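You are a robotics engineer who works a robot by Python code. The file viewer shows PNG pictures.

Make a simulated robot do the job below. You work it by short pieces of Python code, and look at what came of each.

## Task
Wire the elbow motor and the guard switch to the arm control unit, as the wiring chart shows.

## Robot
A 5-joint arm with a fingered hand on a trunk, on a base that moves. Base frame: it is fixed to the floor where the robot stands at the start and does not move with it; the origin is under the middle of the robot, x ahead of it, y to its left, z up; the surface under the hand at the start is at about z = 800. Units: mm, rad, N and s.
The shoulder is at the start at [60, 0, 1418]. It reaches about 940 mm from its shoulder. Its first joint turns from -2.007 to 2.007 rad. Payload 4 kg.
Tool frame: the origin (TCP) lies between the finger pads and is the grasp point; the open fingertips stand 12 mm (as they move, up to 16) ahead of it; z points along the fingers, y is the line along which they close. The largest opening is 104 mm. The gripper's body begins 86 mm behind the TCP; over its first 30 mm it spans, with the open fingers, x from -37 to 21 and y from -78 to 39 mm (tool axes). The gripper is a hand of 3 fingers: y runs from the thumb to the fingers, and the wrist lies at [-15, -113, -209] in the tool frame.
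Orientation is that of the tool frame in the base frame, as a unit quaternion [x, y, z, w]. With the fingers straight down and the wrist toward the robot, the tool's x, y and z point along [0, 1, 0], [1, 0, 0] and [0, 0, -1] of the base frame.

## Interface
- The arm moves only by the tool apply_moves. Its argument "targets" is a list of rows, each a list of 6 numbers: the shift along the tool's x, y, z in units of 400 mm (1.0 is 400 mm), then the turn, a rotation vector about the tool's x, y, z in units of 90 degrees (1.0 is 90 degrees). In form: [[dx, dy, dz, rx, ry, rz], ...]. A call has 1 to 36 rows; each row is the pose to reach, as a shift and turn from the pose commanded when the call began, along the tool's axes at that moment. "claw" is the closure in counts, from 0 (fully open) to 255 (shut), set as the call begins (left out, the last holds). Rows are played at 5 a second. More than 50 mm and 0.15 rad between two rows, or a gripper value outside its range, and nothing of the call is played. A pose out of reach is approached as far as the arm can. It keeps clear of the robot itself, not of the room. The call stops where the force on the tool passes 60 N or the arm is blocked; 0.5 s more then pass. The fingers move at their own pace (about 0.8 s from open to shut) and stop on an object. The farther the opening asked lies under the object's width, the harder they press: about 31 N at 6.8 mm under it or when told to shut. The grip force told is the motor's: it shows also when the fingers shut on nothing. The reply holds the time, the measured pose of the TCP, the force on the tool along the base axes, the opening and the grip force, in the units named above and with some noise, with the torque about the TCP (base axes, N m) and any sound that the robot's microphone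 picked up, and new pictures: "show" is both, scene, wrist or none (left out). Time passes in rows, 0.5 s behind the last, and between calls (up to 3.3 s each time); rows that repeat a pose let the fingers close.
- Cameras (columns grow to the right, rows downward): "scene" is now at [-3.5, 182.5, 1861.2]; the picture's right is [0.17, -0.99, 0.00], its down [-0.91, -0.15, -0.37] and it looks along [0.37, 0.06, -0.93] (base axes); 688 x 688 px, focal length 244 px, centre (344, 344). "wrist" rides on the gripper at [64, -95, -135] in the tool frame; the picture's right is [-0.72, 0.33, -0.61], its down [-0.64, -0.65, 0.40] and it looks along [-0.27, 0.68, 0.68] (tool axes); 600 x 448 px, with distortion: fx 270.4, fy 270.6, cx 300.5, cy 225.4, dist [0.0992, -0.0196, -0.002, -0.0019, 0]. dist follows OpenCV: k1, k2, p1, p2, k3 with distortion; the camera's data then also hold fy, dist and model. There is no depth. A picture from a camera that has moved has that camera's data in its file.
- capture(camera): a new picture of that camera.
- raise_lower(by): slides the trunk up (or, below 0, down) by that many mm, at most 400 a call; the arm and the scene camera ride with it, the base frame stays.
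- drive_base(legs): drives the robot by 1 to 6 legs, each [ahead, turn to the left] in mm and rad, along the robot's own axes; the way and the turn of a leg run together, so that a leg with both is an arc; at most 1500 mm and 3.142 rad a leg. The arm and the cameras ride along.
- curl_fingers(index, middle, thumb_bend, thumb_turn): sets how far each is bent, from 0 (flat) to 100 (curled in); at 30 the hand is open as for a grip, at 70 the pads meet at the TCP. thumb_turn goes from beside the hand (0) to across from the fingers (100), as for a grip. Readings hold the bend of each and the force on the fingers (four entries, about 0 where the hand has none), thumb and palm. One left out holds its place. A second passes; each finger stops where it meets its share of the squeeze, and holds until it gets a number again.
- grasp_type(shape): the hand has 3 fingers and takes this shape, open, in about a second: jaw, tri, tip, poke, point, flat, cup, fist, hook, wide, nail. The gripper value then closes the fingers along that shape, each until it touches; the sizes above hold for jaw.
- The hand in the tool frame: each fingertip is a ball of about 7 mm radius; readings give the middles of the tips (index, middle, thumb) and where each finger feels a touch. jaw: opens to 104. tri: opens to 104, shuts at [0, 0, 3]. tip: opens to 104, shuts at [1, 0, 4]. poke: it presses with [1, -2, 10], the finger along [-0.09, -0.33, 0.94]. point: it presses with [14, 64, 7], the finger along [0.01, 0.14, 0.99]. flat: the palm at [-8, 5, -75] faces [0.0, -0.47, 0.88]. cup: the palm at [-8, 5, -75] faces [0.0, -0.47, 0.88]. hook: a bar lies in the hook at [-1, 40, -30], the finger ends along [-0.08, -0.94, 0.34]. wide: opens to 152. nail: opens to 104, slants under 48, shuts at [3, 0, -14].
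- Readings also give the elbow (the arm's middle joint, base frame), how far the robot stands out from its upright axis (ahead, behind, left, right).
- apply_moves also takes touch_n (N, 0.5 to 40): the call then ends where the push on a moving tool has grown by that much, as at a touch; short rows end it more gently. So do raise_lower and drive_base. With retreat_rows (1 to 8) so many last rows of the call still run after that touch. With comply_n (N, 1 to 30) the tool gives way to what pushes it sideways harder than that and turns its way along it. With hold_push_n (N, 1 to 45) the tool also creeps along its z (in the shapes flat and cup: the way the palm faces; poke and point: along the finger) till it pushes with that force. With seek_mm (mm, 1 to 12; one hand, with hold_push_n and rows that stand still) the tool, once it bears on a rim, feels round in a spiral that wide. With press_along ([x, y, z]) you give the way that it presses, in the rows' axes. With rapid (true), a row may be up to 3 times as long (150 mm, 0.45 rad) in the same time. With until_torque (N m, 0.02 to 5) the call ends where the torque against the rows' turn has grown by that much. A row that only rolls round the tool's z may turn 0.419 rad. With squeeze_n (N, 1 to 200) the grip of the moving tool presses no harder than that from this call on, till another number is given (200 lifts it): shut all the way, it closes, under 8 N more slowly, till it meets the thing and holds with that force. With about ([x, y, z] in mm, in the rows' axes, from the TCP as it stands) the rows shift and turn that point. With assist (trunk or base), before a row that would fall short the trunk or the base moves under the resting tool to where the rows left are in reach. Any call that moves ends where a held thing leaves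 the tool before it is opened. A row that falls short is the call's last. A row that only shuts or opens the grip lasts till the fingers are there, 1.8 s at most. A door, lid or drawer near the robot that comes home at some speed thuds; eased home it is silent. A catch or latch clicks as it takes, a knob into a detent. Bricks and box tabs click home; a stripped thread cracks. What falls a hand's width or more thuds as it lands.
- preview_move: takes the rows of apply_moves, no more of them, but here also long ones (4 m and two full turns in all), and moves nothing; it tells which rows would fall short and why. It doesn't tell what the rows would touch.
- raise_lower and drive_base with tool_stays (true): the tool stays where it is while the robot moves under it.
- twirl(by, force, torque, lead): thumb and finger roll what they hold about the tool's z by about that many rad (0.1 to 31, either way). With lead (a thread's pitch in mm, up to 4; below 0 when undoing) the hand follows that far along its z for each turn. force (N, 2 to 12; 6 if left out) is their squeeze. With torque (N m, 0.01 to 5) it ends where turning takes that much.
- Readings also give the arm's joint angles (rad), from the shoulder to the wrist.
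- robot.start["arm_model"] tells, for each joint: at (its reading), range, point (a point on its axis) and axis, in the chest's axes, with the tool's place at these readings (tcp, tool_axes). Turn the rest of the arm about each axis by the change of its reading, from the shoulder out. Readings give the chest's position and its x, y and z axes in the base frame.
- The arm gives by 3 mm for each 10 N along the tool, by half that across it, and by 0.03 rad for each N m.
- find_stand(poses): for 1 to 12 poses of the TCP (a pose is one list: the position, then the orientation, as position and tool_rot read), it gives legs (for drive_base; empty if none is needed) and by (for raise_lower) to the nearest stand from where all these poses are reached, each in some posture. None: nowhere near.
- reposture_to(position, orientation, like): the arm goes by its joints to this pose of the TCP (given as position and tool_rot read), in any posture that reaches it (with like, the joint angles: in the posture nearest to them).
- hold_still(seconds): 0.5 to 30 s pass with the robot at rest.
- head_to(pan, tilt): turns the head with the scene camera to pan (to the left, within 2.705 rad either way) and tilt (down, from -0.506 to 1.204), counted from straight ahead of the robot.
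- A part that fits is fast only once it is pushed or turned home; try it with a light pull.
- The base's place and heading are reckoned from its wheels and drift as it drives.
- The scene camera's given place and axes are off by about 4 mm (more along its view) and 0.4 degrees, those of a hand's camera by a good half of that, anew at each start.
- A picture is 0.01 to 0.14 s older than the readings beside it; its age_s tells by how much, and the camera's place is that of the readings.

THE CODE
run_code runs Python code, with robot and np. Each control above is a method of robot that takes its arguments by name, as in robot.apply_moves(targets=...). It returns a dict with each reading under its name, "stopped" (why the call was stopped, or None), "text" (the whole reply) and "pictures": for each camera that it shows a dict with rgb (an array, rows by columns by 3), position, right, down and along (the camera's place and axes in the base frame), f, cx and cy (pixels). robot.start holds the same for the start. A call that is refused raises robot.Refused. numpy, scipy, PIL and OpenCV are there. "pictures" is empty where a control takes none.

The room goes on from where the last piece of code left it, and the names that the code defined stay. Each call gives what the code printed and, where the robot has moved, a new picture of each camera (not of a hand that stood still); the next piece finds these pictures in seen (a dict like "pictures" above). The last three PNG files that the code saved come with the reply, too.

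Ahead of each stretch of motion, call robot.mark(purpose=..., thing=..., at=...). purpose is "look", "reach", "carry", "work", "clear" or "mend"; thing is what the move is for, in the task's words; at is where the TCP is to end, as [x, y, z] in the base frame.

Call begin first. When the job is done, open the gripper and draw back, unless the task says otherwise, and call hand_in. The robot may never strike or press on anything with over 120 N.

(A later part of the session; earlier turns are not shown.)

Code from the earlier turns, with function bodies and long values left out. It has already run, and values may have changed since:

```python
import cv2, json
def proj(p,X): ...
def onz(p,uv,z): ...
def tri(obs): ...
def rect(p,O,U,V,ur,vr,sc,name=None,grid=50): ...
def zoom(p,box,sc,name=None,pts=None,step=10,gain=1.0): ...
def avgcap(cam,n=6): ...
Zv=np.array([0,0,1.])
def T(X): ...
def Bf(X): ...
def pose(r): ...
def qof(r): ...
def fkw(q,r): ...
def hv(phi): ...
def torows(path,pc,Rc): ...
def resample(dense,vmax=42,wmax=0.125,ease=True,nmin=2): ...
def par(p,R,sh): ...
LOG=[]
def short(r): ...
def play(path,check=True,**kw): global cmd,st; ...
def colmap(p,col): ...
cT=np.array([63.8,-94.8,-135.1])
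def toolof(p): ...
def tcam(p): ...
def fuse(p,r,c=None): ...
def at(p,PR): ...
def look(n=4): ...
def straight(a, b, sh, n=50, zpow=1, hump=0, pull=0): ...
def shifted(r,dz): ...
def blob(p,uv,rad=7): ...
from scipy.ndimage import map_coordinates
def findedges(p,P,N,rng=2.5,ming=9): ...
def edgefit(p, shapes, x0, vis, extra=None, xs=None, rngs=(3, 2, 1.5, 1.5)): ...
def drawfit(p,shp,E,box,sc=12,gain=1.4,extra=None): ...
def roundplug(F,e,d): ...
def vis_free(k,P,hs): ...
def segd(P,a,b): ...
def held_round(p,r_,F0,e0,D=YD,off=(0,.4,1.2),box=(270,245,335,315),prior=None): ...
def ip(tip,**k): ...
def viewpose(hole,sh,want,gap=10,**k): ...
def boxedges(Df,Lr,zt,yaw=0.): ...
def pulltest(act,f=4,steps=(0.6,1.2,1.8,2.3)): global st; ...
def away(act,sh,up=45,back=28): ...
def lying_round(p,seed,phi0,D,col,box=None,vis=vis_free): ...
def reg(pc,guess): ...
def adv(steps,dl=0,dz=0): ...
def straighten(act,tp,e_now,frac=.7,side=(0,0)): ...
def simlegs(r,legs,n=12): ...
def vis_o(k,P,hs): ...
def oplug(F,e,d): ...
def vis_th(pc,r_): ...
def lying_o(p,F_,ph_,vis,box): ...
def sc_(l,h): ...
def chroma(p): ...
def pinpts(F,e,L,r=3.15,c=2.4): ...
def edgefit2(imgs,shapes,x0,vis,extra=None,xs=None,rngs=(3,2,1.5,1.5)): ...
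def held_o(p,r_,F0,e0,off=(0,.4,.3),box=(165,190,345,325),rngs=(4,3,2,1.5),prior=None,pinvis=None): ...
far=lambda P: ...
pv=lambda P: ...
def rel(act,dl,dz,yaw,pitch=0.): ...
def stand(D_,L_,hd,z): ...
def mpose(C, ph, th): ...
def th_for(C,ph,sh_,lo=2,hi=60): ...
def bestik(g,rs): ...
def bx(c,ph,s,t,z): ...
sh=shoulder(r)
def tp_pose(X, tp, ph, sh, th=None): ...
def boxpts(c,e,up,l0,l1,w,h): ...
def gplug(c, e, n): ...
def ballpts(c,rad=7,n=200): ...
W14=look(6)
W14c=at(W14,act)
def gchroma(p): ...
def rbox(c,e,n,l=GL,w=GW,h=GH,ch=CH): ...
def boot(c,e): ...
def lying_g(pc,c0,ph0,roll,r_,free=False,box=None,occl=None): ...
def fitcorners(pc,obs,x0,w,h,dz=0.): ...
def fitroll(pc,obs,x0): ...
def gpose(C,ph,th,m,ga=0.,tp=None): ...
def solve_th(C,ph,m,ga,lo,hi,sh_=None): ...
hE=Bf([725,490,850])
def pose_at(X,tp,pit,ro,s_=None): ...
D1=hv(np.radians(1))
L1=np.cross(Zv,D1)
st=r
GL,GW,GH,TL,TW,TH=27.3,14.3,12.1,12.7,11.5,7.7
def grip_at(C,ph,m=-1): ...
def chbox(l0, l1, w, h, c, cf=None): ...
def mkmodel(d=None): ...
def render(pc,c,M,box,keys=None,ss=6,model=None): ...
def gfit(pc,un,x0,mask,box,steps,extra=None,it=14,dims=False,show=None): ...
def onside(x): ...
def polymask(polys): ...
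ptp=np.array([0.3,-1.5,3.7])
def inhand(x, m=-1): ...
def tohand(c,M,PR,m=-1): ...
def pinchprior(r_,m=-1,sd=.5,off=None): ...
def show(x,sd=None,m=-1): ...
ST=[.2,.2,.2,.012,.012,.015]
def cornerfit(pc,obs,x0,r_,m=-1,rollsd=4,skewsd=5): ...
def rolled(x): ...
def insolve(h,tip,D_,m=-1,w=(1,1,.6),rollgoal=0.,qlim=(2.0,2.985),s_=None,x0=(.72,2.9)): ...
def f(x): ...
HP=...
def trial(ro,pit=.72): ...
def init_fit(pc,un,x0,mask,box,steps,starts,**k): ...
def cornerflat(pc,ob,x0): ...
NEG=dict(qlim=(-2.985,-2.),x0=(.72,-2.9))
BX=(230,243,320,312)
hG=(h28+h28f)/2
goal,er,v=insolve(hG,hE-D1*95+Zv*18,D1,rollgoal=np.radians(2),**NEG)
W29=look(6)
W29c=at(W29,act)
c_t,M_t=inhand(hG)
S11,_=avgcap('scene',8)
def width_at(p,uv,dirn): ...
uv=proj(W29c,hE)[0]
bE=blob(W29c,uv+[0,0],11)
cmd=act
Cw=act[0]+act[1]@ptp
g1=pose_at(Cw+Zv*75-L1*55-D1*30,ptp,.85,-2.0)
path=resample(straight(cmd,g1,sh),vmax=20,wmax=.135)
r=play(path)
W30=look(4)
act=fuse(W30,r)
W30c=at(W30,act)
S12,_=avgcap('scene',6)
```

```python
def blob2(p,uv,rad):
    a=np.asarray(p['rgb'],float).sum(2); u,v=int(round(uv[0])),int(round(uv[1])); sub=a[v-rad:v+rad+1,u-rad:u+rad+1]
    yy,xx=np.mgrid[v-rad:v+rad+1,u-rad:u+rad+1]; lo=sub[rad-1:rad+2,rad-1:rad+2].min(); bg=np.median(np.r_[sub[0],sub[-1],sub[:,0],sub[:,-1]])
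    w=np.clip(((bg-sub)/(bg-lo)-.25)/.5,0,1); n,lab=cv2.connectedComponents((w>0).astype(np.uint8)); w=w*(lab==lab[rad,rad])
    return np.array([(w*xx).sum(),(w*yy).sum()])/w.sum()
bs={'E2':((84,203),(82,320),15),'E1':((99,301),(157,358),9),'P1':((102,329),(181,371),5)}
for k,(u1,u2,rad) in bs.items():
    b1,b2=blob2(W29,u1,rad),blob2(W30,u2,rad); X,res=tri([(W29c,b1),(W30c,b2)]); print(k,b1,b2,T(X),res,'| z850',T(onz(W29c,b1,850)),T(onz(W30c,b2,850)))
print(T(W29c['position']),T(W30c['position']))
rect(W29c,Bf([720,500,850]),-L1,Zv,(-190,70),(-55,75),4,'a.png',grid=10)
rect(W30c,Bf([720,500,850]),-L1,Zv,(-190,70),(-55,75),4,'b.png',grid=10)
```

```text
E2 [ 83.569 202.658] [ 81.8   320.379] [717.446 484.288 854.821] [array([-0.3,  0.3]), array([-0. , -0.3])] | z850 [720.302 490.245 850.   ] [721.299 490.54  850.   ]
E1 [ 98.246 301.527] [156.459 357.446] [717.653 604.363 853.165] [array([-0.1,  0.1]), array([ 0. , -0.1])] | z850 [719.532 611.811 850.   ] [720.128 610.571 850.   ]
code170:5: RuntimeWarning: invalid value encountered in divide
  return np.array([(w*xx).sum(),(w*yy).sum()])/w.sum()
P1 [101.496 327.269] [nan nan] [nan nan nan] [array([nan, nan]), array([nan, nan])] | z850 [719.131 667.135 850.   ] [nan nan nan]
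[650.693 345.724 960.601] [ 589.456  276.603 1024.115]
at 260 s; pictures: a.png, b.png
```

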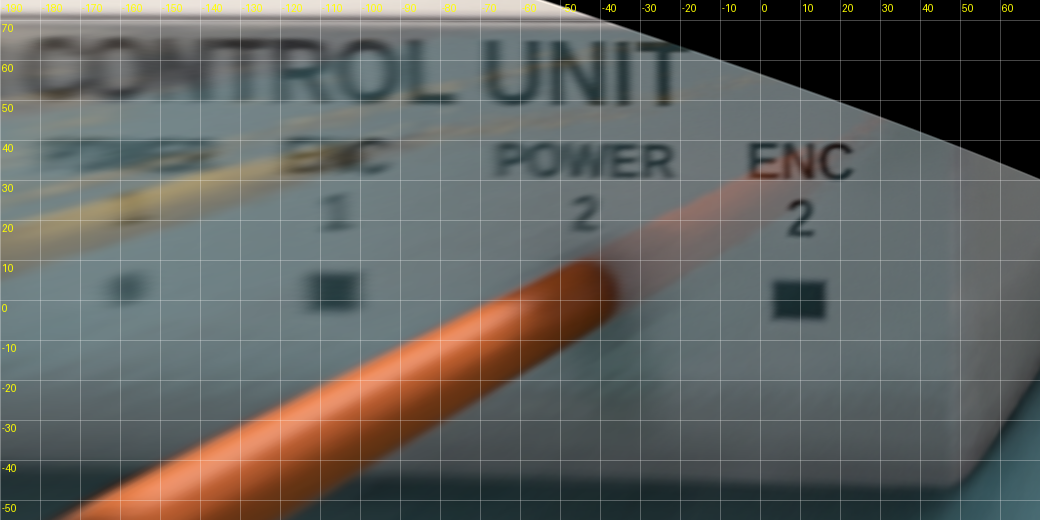

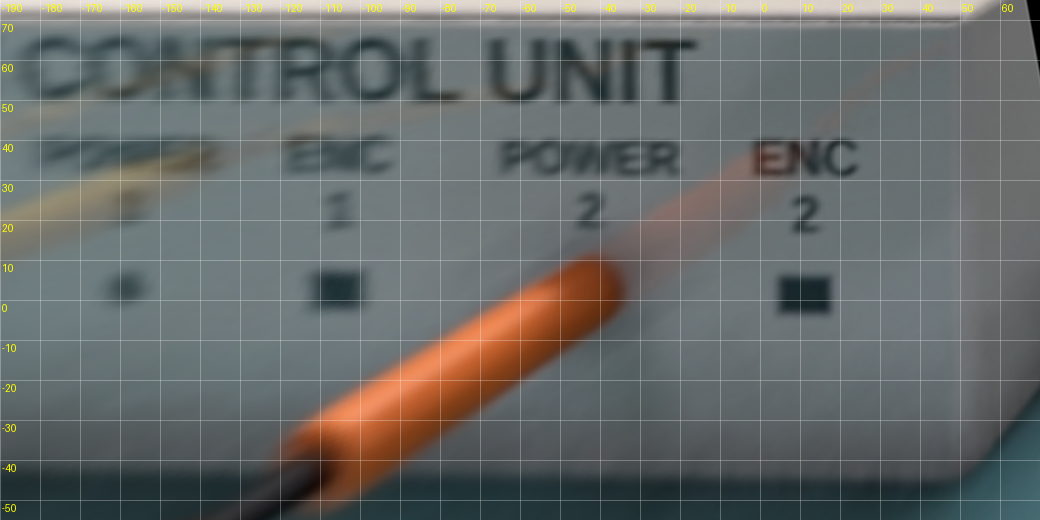

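```python
hE=Bf([719.8,488.8,851.2]); D1=hv(np.radians(.5)); L1=np.cross(Zv,D1); cmd=act
goal,er,v=insolve(hG,hE-D1*30+Zv*5,D1,rollgoal=np.radians(2),**NEG); print(er,v)
mid=pose_at(act[0]+act[1]@ptp+D1*35+L1*22-Zv*8,ptp,.8,-2.7)
path=resample(straight(cmd,mid,sh)+straight(mid,goal,sh,zpow=1.1)[1:],vmax=22,wmax=.135)
for p_,R_ in path: print(T(p_),'low %.0f'%((p_+HP@R_.T)[:,2].min()-800),'cam',T(p_+R_@cT))
robot.mark(purpose='carry',thing='first plug of the green lead',at=list(map(float,goal[0])))
r=play(path)
W31=look(8); act=fuse(W31,r); W31c=at(W31,act); stW31=r
drawfit(tcam(W31),gplug(c_t,M_t[:,0],M_t[:,1]),[],(170,215,325,320),7,gain=1.5,extra=proj(W31c,hE)).save('a.png')
```

```text
[ 1.611 -1.421  1.453] [ 0.763 -2.851]
[570.686 434.099 940.73 ] low 119 cam [ 597.315  280.669 1024.75 ]
[577.968 438.353 938.84 ] low 112 cam [ 610.85   286.892 1024.208]
[585.279 442.624 936.941] low 106 cam [ 623.691  293.715 1024.462]
[592.616 446.911 935.037] low 101 cam [ 635.713  301.056 1025.471]
[599.975 451.211 933.126] low 96 cam [ 646.808  308.833 1027.173]
[611.048 457.263 923.78 ] low 85 cam [ 658.277  316.265 1019.69 ]
[623.912 464.098 907.606] low 68 cam [ 669.656  322.75  1003.719]
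[636.305 470.683 890.966] low 50 cam [680.606 329.035 987.312]
[648.422 477.121 874.066] low 33 cam [691.301 335.216 970.678]
[656.19  481.248 862.983] low 21 cam [698.149 339.196 959.782]
[659.751 483.14  857.846] low 16 cam [701.287 341.026 954.735]
t 262.4 stop: None | T [658.608 482.536 858.7  ] F(T) [ 0.105 -0.281 -0.5  ] tq [ 0.034  0.023 -0.02 ] | w 13.0 gf 12.0 [9.6, 0.0, 0.1, 0.0, 9.4, 0.1] q [-0.056  1.091  1.381 -0.138 -2.847] zc 1130.8
    fingertips: [[0.7, 11.2, 2.7], [-8.3, -3.5, -57.4], [-0.2, -10.4, 1.7]] / touch: [[0.3, 6.7, 3.7], -, [0.5, -6.2, 2.5]] / joints allow a turn about the tool's z of: [0.0, 0.0]
    err to aim (T) [-1.143 -0.604  0.854] rot [ 0.001  0.003 -0.002]
at 262 s; pictures: scene, wrist, a.png
```

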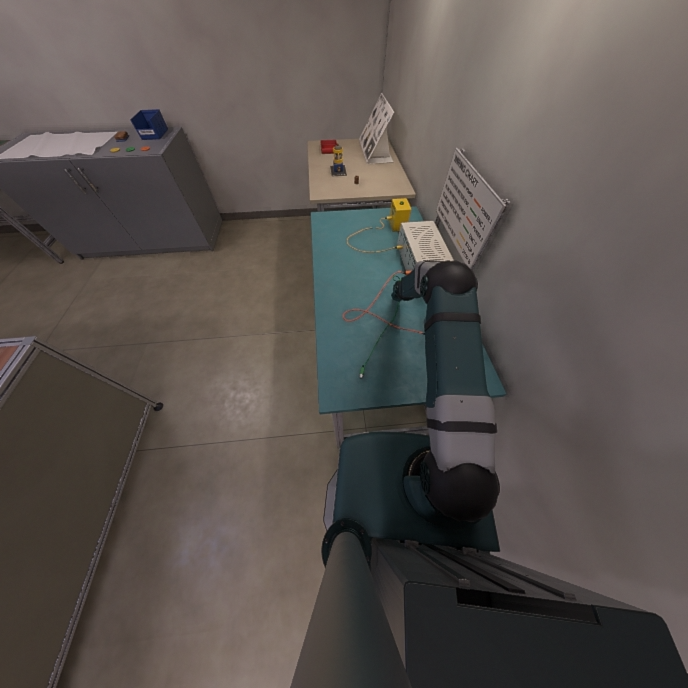

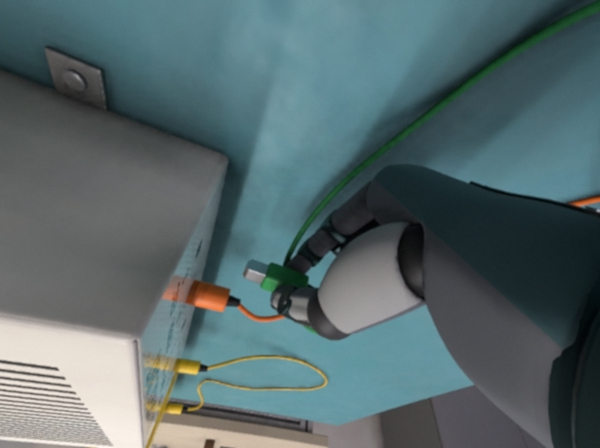

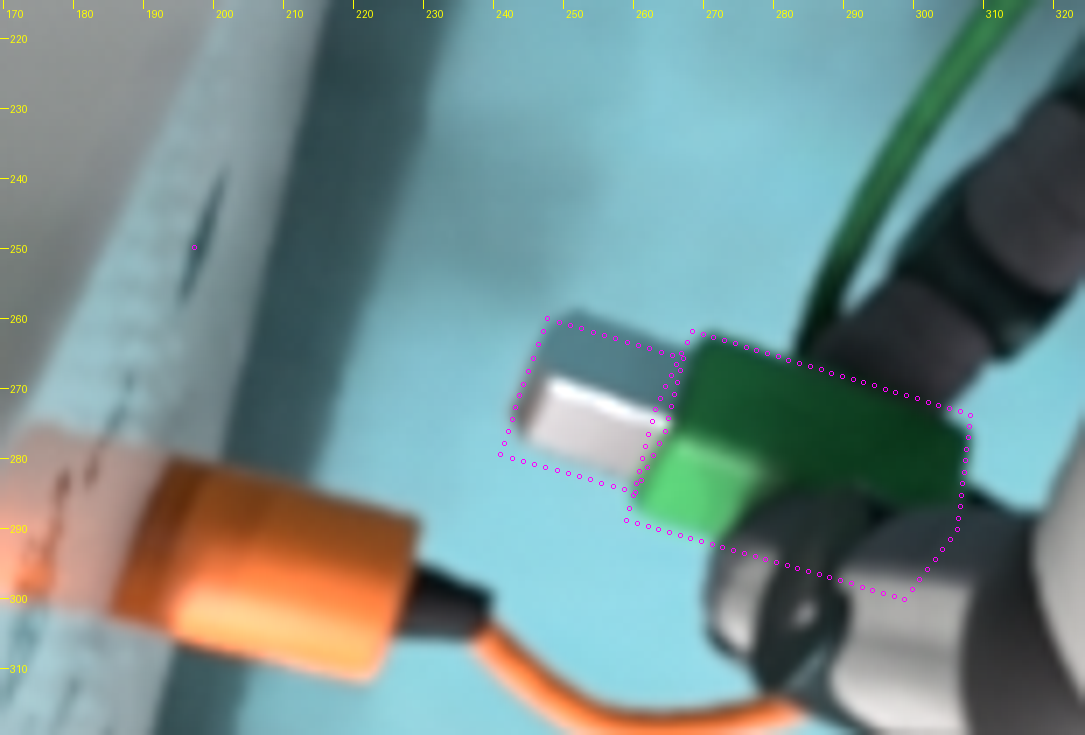

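```python
mH=polymask([[(267,297),(277,283),(290,281.5),(299,285),(307,284),(307,280),(322,284),(322,330),(267,330)],[(280,264.5),(284,243),(322,243),(322,263),(304,272.5)]])
x,sd,rm=gfit(tcam(W31),inhand,hG,mH,BX,ST,extra=pinchprior(stW31),show='a.png'); show(x,sd); print(rm); h31=x
a=np.asarray(W31['rgb'],float).sum(2); sub=a[235:263,192:207]; bg=cv2.medianBlur(a.astype(np.float32),5)[235:263,192:207]
bg=cv2.morphologyEx(a.astype(np.float32),cv2.MORPH_CLOSE,np.ones((1,9)))[235:263,192:207]; w=np.clip(bg-sub-12,0,None); yy,xx=np.mgrid[235:263,192:207]
b31=np.array([(w*xx).sum(),(w*yy).sum()])/w.sum(); print(b31)
b29=blob2(W29,(84,203),15); b30=blob2(W30,(82,320),15)
for ob in ([(W29c,b29),(W31c,b31)],[(W29c,b29),(W30c,b30),(W31c,b31)]):
    X,res=tri(ob); print(T(X),res)
for z in (850,851.3,853): print(z,T(onz(W31c,b31,z)),T(onz(W29c,b29,z)))
c_t,M_t=inhand(h31); print('tip',T(act[0]+act[1]@(c_t+M_t[:,0]*(GL/2+TL))),T(act[1]@M_t[:,0]),T(act[1]@M_t[:,2]))
print([T(a_[0]-cmd[0]) for a_ in (toolof(W31),pose(r),fkw(qof(r),r))])
```

```text
c [ 2.446 -0.904  4.273] lean 18.5 skew -9.7 roll 0.7 tip [27.084 -5.332 12.5  ] ('sd', array([0.075, 0.151, 0.234]), array([0.337, 0.266, 0.348]))
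5.294920523170051
[198.562 248.404]
[719.461 488.396 850.786] [array([ 0.6, -0.8]), array([-0.4,  0.7])]
[719.353 487.634 851.675] [array([-0.3, -0.6]), array([ 0.2, -0.8]), array([-0.6,  1.2])]
850 [719.444 488.651 850.   ] [720.302 490.245 850.   ]
851.3 [719.213 486.776 851.3  ] [719.483 488.546 851.3  ]
853 [718.911 484.324 853.   ] [718.414 486.325 853.   ]
tip [688.921 485.973 856.092] [ 0.997  0.005 -0.076] [ 0.009 -0.999  0.05 ]
[array([-2.127, -0.799,  0.277]), array([-1.143, -0.604,  0.854]), array([ 0.706, -0.393,  0.254])]
at 262 s; pictures: a.png
```

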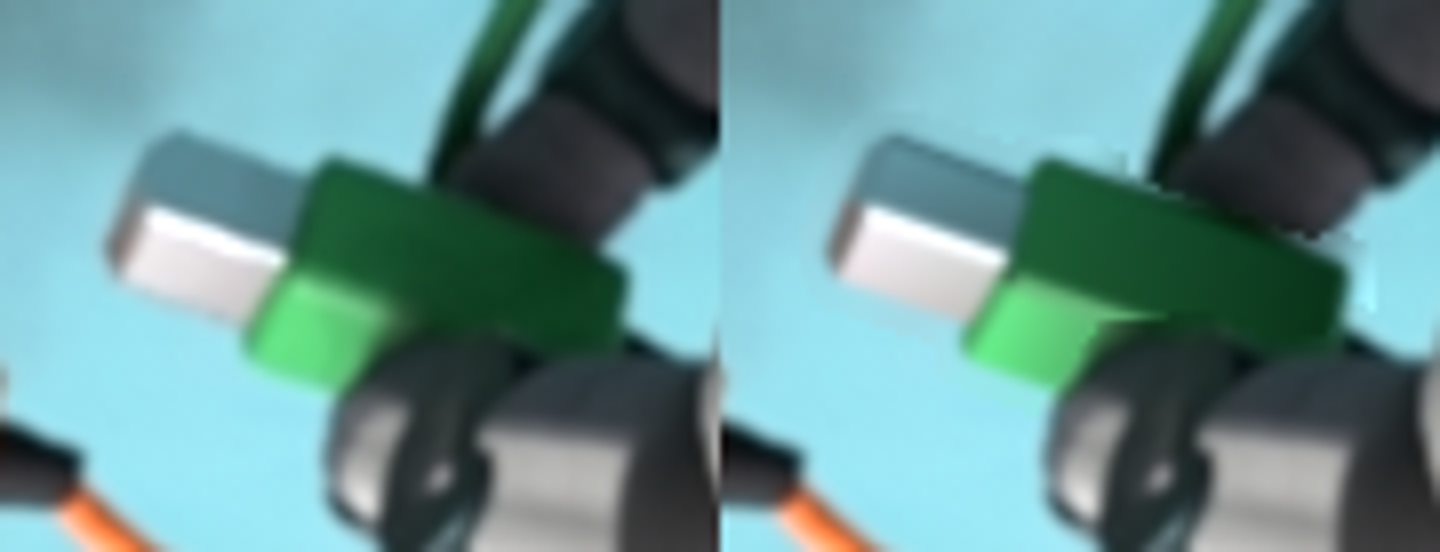

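```python
hE=Bf([719.3,487.3,851.0]); hG=h31.copy(); hG[:3]+=[-.1,.3,.5]; c_t,M_t=inhand(hG); tipt=c_t+M_t[:,0]*(GL/2+TL)
def gi(d,dl=0,dz=0,rg=2): return insolve(hG,hE+D1*d+L1*dl+Zv*dz,D1,rollgoal=np.radians(rg),**NEG)
print(gi(-3)[1:],gi(12.7)[1:], np.round((gi(0)[0][0]+HP@gi(0)[0][1].T)[:,2]-800))
cmd=act
path=[gi(d,dl,dz)[0] for d,dl,dz in ((-25,-1,4),(-18,-.5,2.3),(-11,0,.8),(-6,0,.1),(-3.5,0,0))]
robot.mark(purpose='carry',thing='first plug of the green lead',at=list(map(float,path[-1][0])))
r=play(path,touch_n=2.5)
W32=look(8); act=fuse(W32,r); W32c=at(W32,act); stW32=r
print('tip rel hole',T(act[0]+act[1]@tipt-hE),[T(a_[0]+a_[1]@tipt-hE) for a_ in (toolof(W32),pose(r),fkw(qof(r),r))])
drawfit(tcam(W32),gplug(c_t,M_t[:,0],M_t[:,1]),[],(200,225,325,325),8,gain=1.5,extra=proj(W32c,hE)).save('a.png')
```

```text
(array([ 0.828, -0.677,  1.667]), array([ 0.732, -2.929])) (array([ 0.167, -0.137,  1.924]), array([ 0.734, -2.942])) [39.  8. 16. 21. 18. 26. 19. 54. 46.]
t 264.1 stop: None | T [685.613 483.937 850.4  ] F(T) [0.094 0.035 0.3  ] tq [-0.017  0.047  0.01 ] | w 13.0 gf 11.9 [9.8, 0.0, 0.0, 0.0, 9.6, 0.1] q [-0.017  1.126  1.361 -0.182 -2.934] zc 1130.8
    fingertips: [[0.7, 11.2, 2.7], [-8.3, -3.5, -57.4], [-0.2, -10.4, 1.7]] / touch: [[-0.3, 7.7, 2.7], -, [1.2, -6.4, 3.2]] / joints allow a turn about the tool's z of: [0.0, 0.0]
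    err to aim (T) [-0.154  1.156 -1.153] rot [-0.004 -0.004  0.003]
tip rel hole [-2.872  0.891 -1.326] [array([-3.563,  0.805, -1.777]), array([-3.666,  1.221, -1.046]), array([-1.387,  0.647, -1.156])]
at 264 s; pictures: scene, wrist, a.png
```

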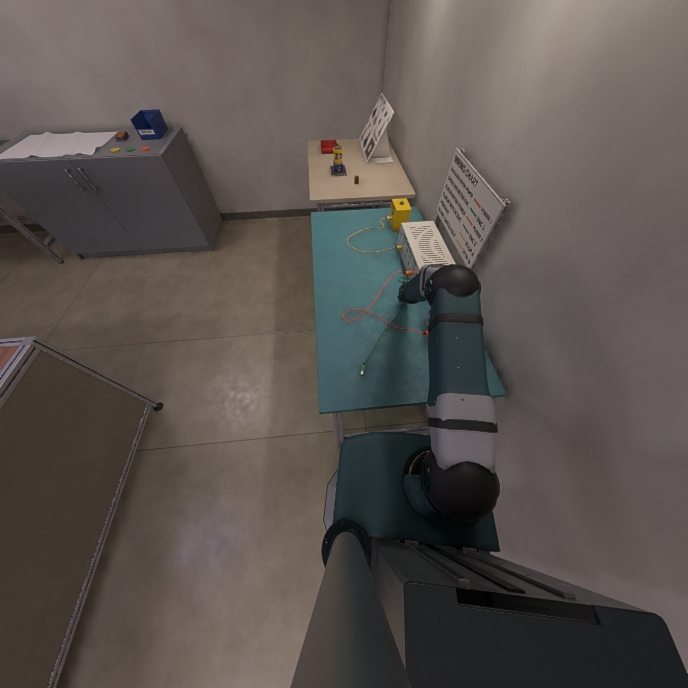

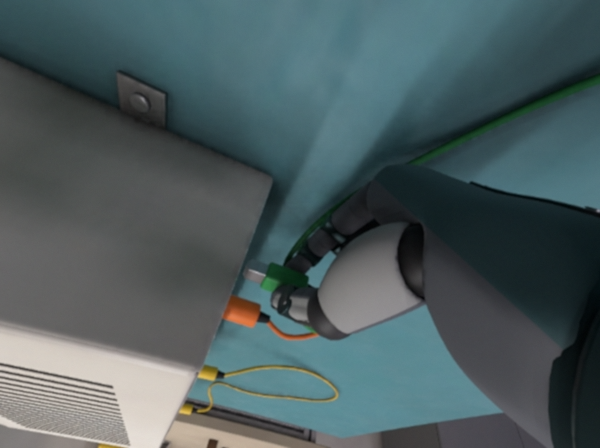

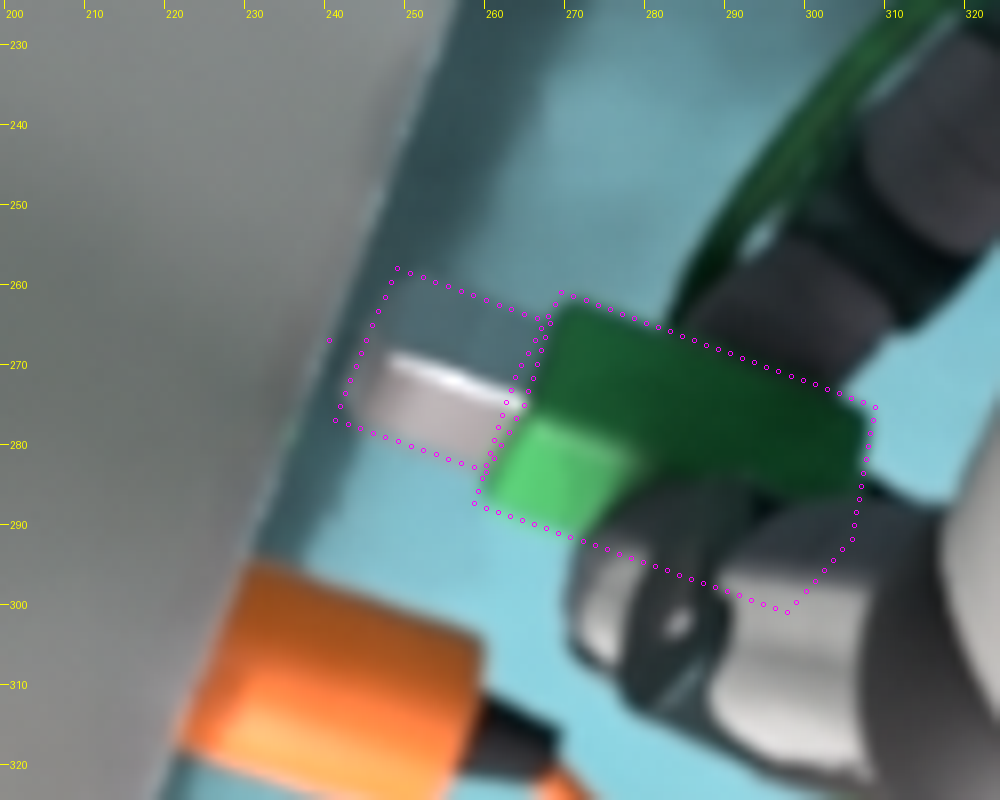

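```python
path=[gi(d,dl,dz)[0] for d,dl,dz in ((-3,-.9,1.5),(-1.8,-.9,1.5),(-.6,-.9,1.4),(.6,-.9,1.4),(1.8,-.9,1.4),(3,-.9,1.4),(4.5,-.9,1.4),(6,-.9,1.4),(7.5,-.9,1.4),(9,-.9,1.4))]
robot.mark(purpose='work',thing='green plug into ENC 2',at=list(map(float,gi(12.7)[0][0])))
r=play(path,touch_n=2.5)
def state(nm=None,fit=True,msk=None):
    global act,hN,Wn,Wnc
    Wn=look(6); act=fuse(Wn,st); Wnc=at(Wn,act)
    hN=hG
    if fit:
        hN,sd,rm=gfit(tcam(Wn),inhand,hG,msk or mH,BX,ST,extra=pinchprior(st),show=nm); show(hN); print('rms %.1f'%rm)
    c,M=inhand(hN); e=act[1]@M[:,0]
    print('tip rel hole',T(act[0]+act[1]@(c+M[:,0]*(GL/2+TL))-hE),'yaw %.1f pitch %.1f roll %.1f'%tuple(np.degrees([e@L1,e[2],(act[1]@M[:,2])[2]])),'| unchanged grip:',T(act[0]+act[1]@tipt-hE))
state(fit=False)
drawfit(tcam(Wn),gplug(c_t,M_t[:,0],M_t[:,1]),[],(200,225,325,325),8,gain=1.5,extra=proj(Wnc,hE)).save('a.png')
```

```text
t 266.5 stop: stopped in row 9: the force on the tool changed by as much as was asked; the commanded pose now lies on the row's line, as far along as the tool got | T [694.002 482.896 851.2  ] F(T) [ 0.233 -0.34   0.1  ] tq [-0.028 -0.01   0.02 ] | w 13.1 gf 11.6 [9.5, 0.0, 0.0, 0.0, 9.6, 0.1] q [-0.007  1.126  1.356 -0.178 -2.939] zc 1130.8
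    fingertips: [[0.4, 11.8, 4.1], [-8.3, -3.5, -57.4], [-0.2, -10.4, 1.7]] / touch: [[0.2, 7.0, 2.7], -, [1.3, -5.8, 2.3]] / joints allow a turn about the tool's z of: [0.0, 0.0] / stopped in row 9: the force on the tool changed by as much as was asked; the commanded pose now lies on the row's line, as far along as the tool got
    err to aim (T) [-4.228  0.624 -1.536] rot [-0.002  0.003  0.007]
tip rel hole [ 5.496  0.18  -0.024] yaw 0.6 pitch -0.3 roll 1.9 | unchanged grip: [ 5.496  0.18  -0.024]
at 267 s; pictures: scene, wrist, a.png
```

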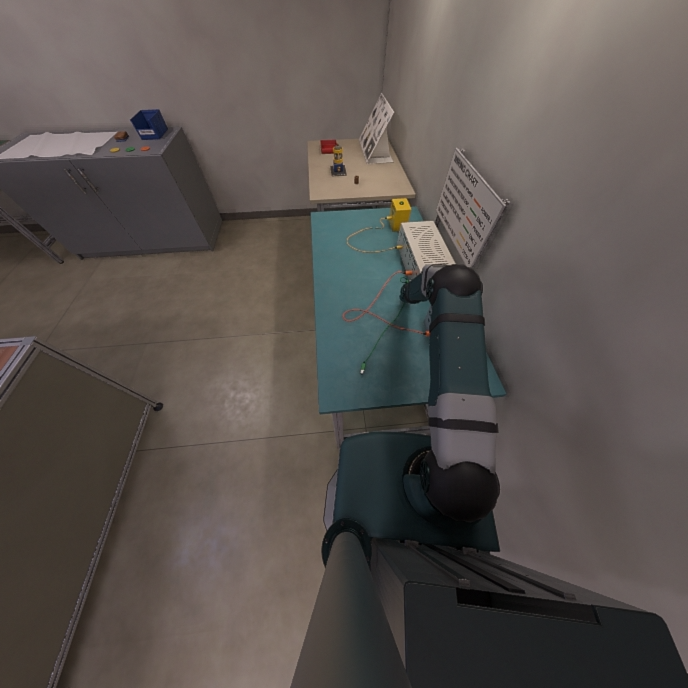

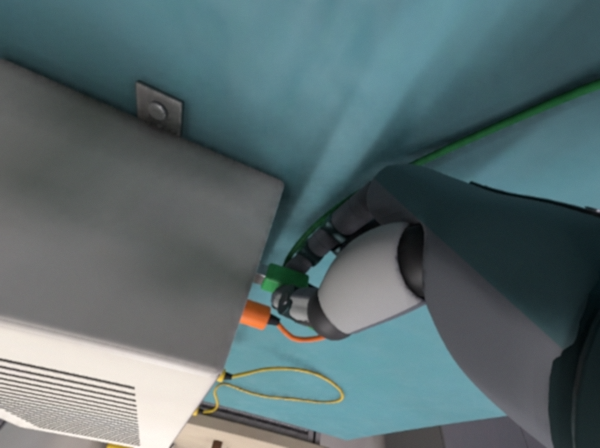

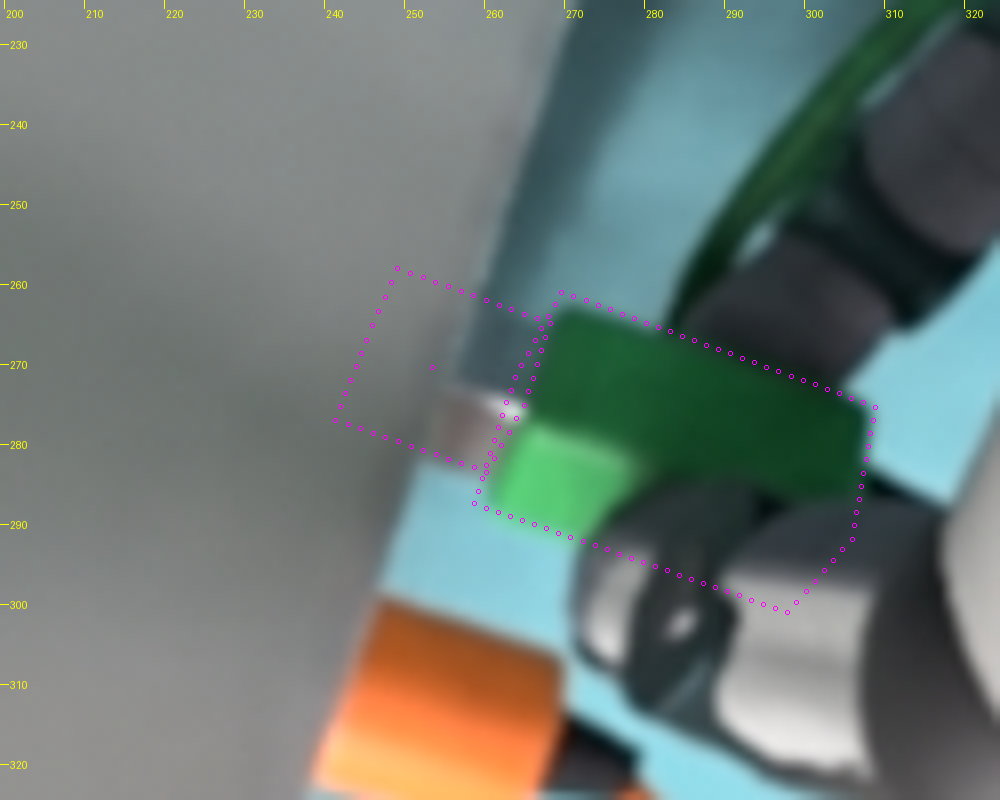

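```python
cmd=gi(5.5,0,0)[0]
path=[gi(d,0,.2)[0] for d in (6.5,8,9.5,11,12.5,14,15.5,17,18.5)]
r=play(path,check=False,claw=255,squeeze_n=22,touch_n=13)
state(fit=False)
drawfit(tcam(Wn),gplug(c_t,M_t[:,0],M_t[:,1]),[],(200,225,325,325),8,gain=1.5,extra=proj(Wnc,hE)).save('a.png')
```

```text
t 268.6 stop: None | T [699.841 482.4   851.1  ] F(T) [-11.323  -1.971  -1.3  ] tq [0.036 0.046 0.02 ] | w 12.0 gf 22.0 [19.4, 0.1, 0.1, 0.0, 18.9, 0.0] q [ 0.003  1.131  1.346 -0.166 -2.944] zc 1131.0
    fingertips: [[0.4, 11.8, 4.1], [-8.3, -3.5, -57.4], [-2.1, -9.4, 0.9]] / touch: [[-0.6, 7.8, 2.1], -, [-0.7, -4.6, 1.6]] / joints allow a turn about the tool's z of: [0.0, 0.0]
    err to aim (T) [-7.852 -1.058 -0.281] rot [-0.004  0.     0.002]
tip rel hole [11.382 -1.026 -0.79 ] yaw 0.1 pitch -0.0 roll 2.3 | unchanged grip: [11.382 -1.026 -0.79 ]
at 269 s; pictures: scene, wrist, a.png
```

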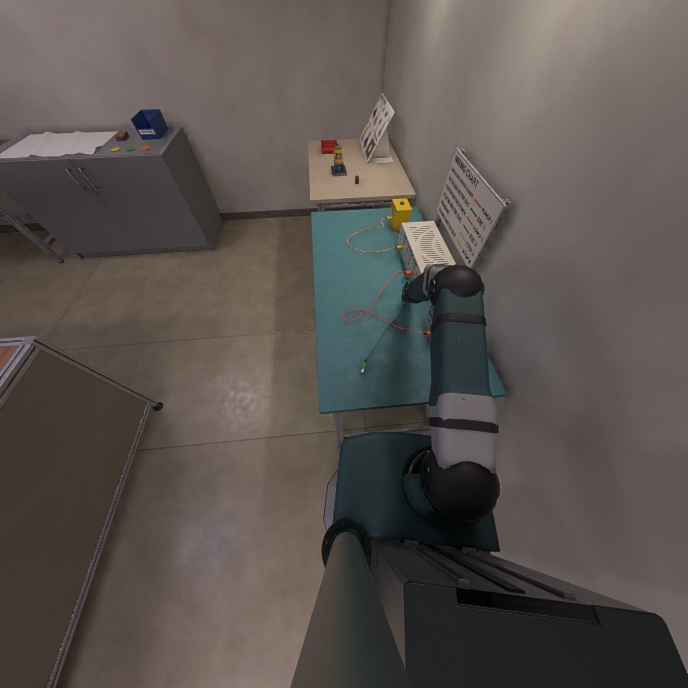

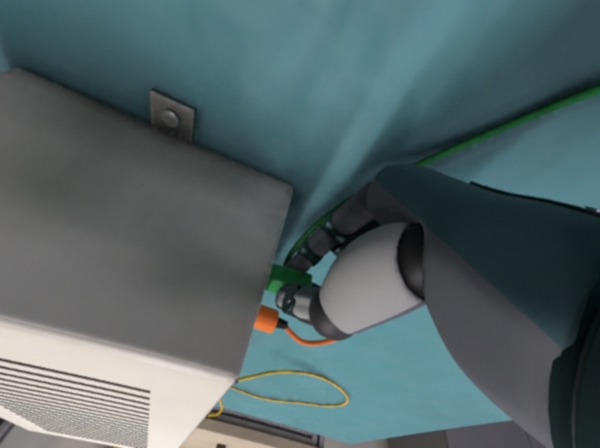

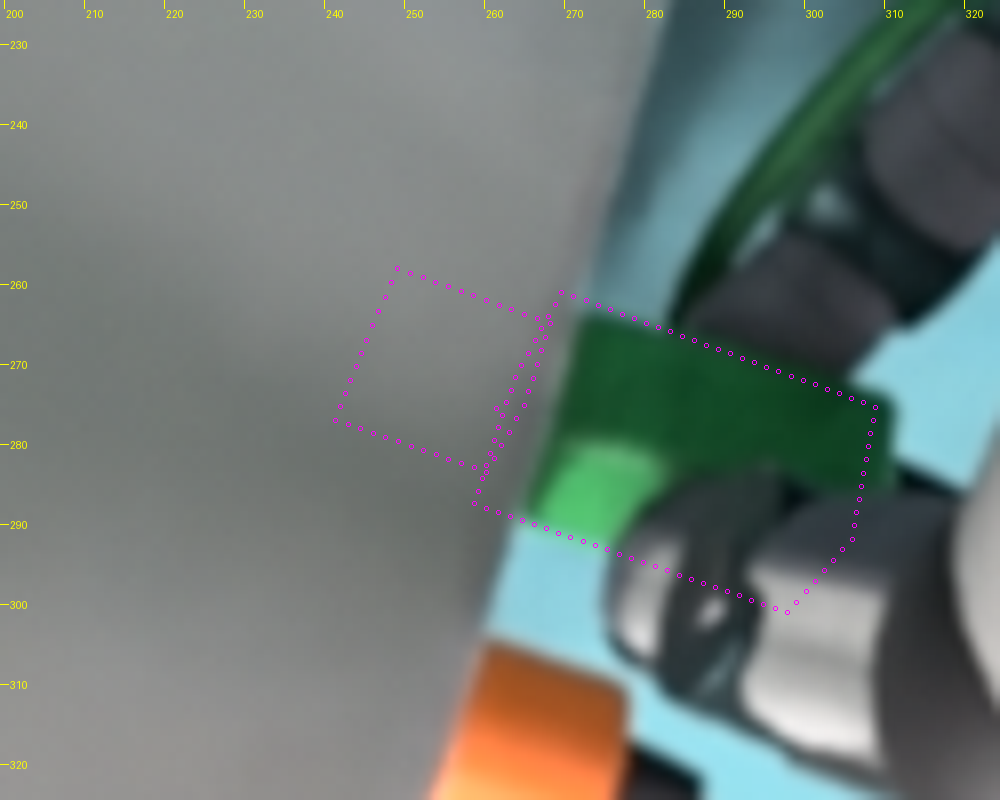

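```python
a0=act; pth=[(act[0]+(-L1*.6-Zv*.5)*k,act[1]) for k in (.5,1,1,1,1,1,1,1)]
r=robot.apply_moves(targets=torows(pth,*a0),hold_push_n=18,press_along=list(act[1].T@D1)); st=r; LOG.append(r); short(r)
state(fit=False)
drawfit(tcam(Wn),gplug(c_t,M_t[:,0],M_t[:,1]),[],(200,225,325,325),8,gain=1.5,extra=proj(Wnc,hE)).save('a.png')
```

```text
t 269.2 stop: None | T [701.114 481.273 850.3  ] F(T) [-13.309  -0.362  -0.1  ] tq [0.055 0.053 0.04 ] | w 12.0 gf 22.3 [18.7, 0.1, 0.1, 0.1, 19.5, 0.1] q [ 0.005  1.131  1.346 -0.168 -2.946] zc 1131.0
    fingertips: [[0.4, 11.8, 4.1], [-8.3, -3.5, -57.4], [-2.0, -8.8, 1.3]] / touch: [[0.1, 7.3, 2.7], -, [-1.8, -4.8, 2.4]] / out of reach, approached as far as the arm can: row 1 (row 1: the arm can't take that pose from this posture; short by 0.0 mm and 0.0 rad) / joints allow a turn about the tool's z of: [0.0, 0.0]
tip rel hole [12.654 -1.053 -0.916] yaw 0.1 pitch 0.0 roll 2.2 | unchanged grip: [12.654 -1.053 -0.916]
at 269 s; pictures: scene, wrist, a.png
```

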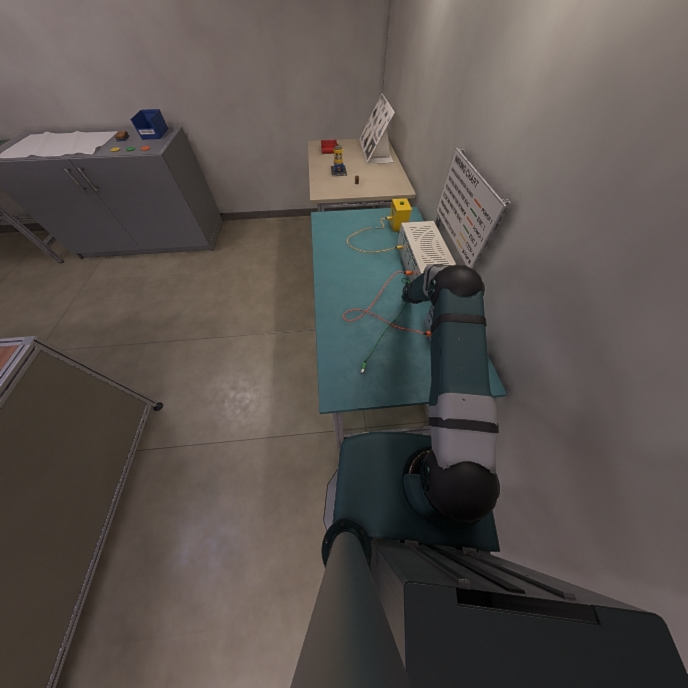

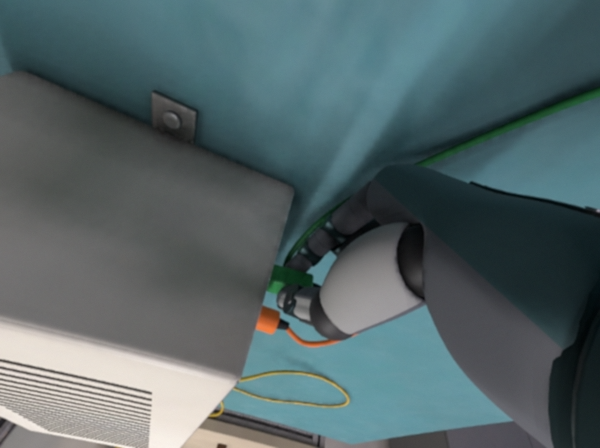

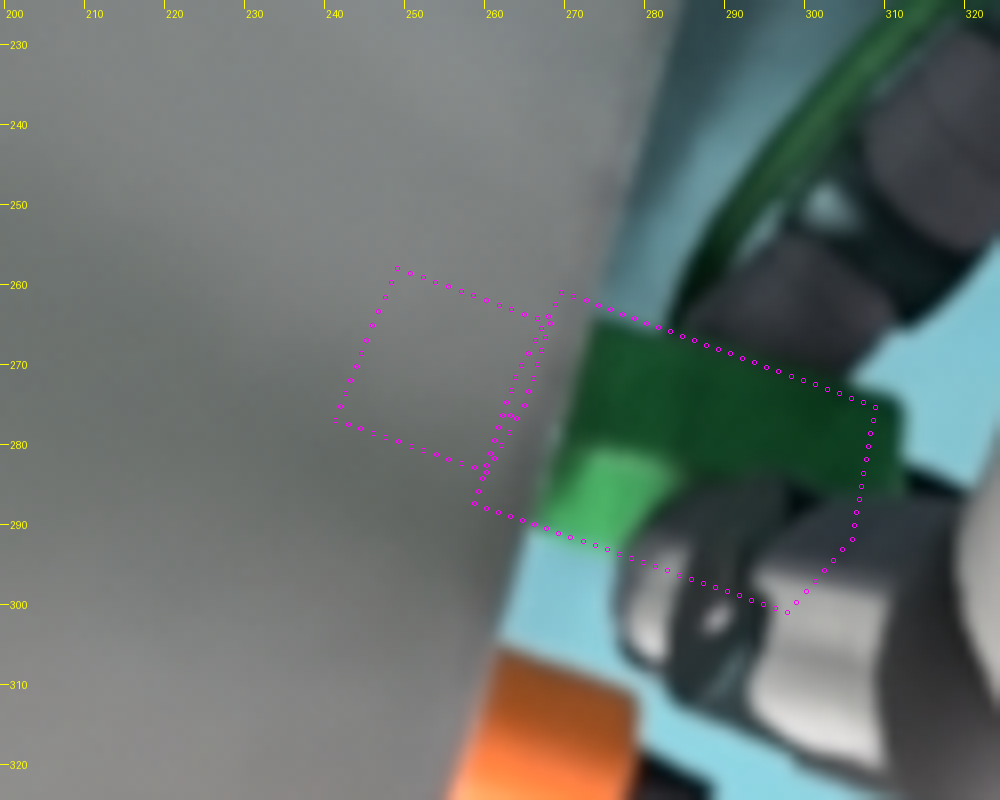

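```python
mI=polymask([[(272,299),(280,284),(292,280.5),(303,285),(311,284),(311,279),(322,284),(322,330),(272,330)],[(280,266),(284,243),(322,243),(322,263),(305,271)],[(220,230),(285,230),(268,295),(260,320),(220,320)]])
x,sd,rm=gfit(tcam(Wn),inhand,hG+[-2.5,0,0,0,-.05,0],mI,BX,ST,extra=pinchprior(st),show='a.png'); show(x,sd); c,M=inhand(x); e=act[1]@M[:,0]
print('tip rel hole',T(act[0]+act[1]@(c+M[:,0]*(GL/2+TL))-hE),'yaw %.1f pitch %.1f roll %.1f'%tuple(np.degrees([e@L1,e[2],(act[1]@M[:,2])[2]])))
v0=par(*act,sh); print(v0)
def slide(act,steps,d=None,dl=0,dz=0,dro=0,dpit=0):
    # straight shifts that keep the wrist's pitch and roll joints as they are
    v0=par(*act,sh); X0=act[0]+act[1]@ptp; d=D1 if d is None else d; n=len(steps)
    return pose_at(X0,ptp,v0[3],v0[4]),[pose_at(X0+d*k+(L1*dl+Zv*dz)*min(1,(i+1)/2),ptp,v0[3]+dpit*(i+1)/n,v0[4]+dro*(i+1)/n) for i,k in enumerate(steps)]
a0,pth=slide(act,(1,2,3,4,5,6,7))
print(robot.preview_move(targets=torows(pth,*a0))['text'])
```

```text
c [-1.421  1.097  4.215] lean 18.2 skew -16.5 roll 2.2 tip [22.576 -6.398 12.106] ('sd', array([0.246, 0.302, 0.414]), array([1.145, 0.688, 0.808]))
tip rel hole [ 8.476 -0.444  1.149] yaw 0.2 pitch 6.9 roll 0.8
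[  1.028 570.047 850.296   0.739  -2.944]
every row is in reach
fingertips at the last pose, as now bent (base frame): [[838.0, 206.0, 839.0], [796.0, 164.0, 861.0], [837.0, 207.0, 860.0]]
at 269 s; pictures: scene, wrist, a.png
```

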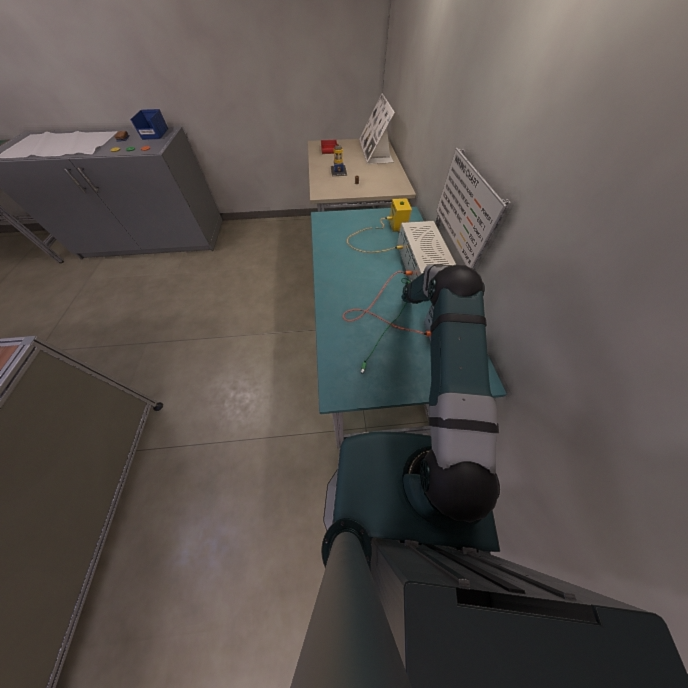

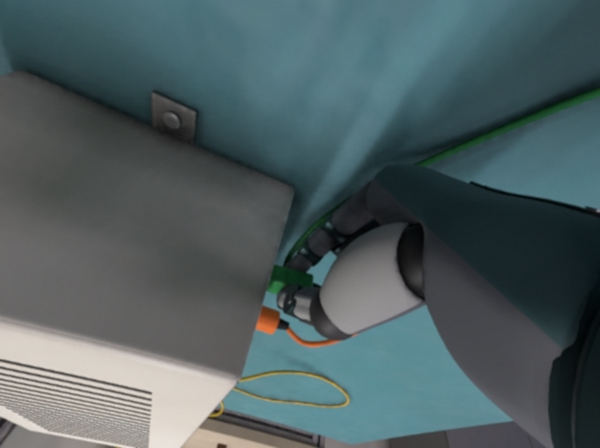

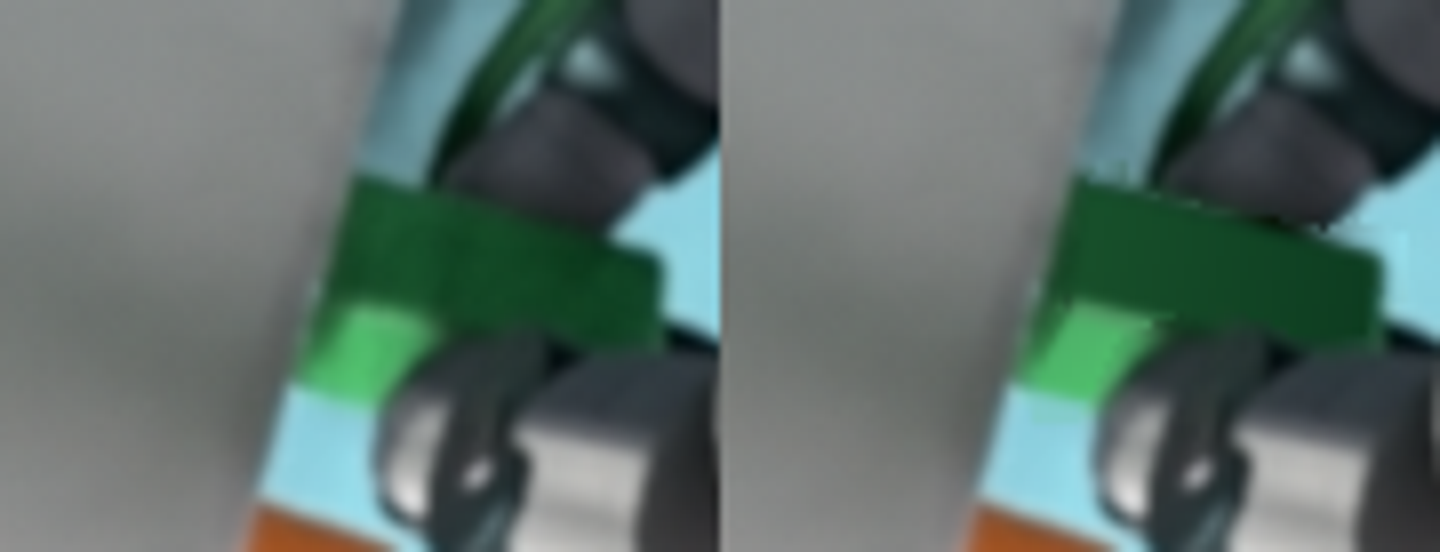

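```python
a0,pth=slide(act,(.3,.8,1.8,3,4.2,5.4,6.6,7.6),dz=1.6,dro=.05)
r=robot.apply_moves(targets=torows(pth,*a0),touch_n=10,claw=255,squeeze_n=28); st=r; LOG.append(r); short(r)
Wn=look(6); act=fuse(Wn,st); Wnc=at(Wn,act)
zoom(Wn,(230,225,335,325),9,'a.png',gain=1.5); print(T(act[0]+act[1]@tipt-hE))
```

```text
t 271.2 stop: None | T [706.411 483.67  851.8  ] F(T) [-18.006  -1.789  -0.1  ] tq [-0.037  0.157  0.04 ] | w 8.5 gf 27.5 [24.1, 0.1, 0.0, 0.0, 24.6, 0.1] q [ 0.009  1.129  1.34  -0.154 -2.901] zc 1130.8
    fingertips: [[0.1, 13.5, 4.1], [-8.3, -3.5, -57.4], [-6.1, -7.1, 0.0]] / touch: [[-0.4, 10.1, 4.3], -, [-5.1, -1.2, 1.7]] / joints allow a turn about the tool's z of: [0.0, 0.0]
[16.662 -2.295 -0.62 ]
at 271 s; pictures: scene, wrist, a.png
```

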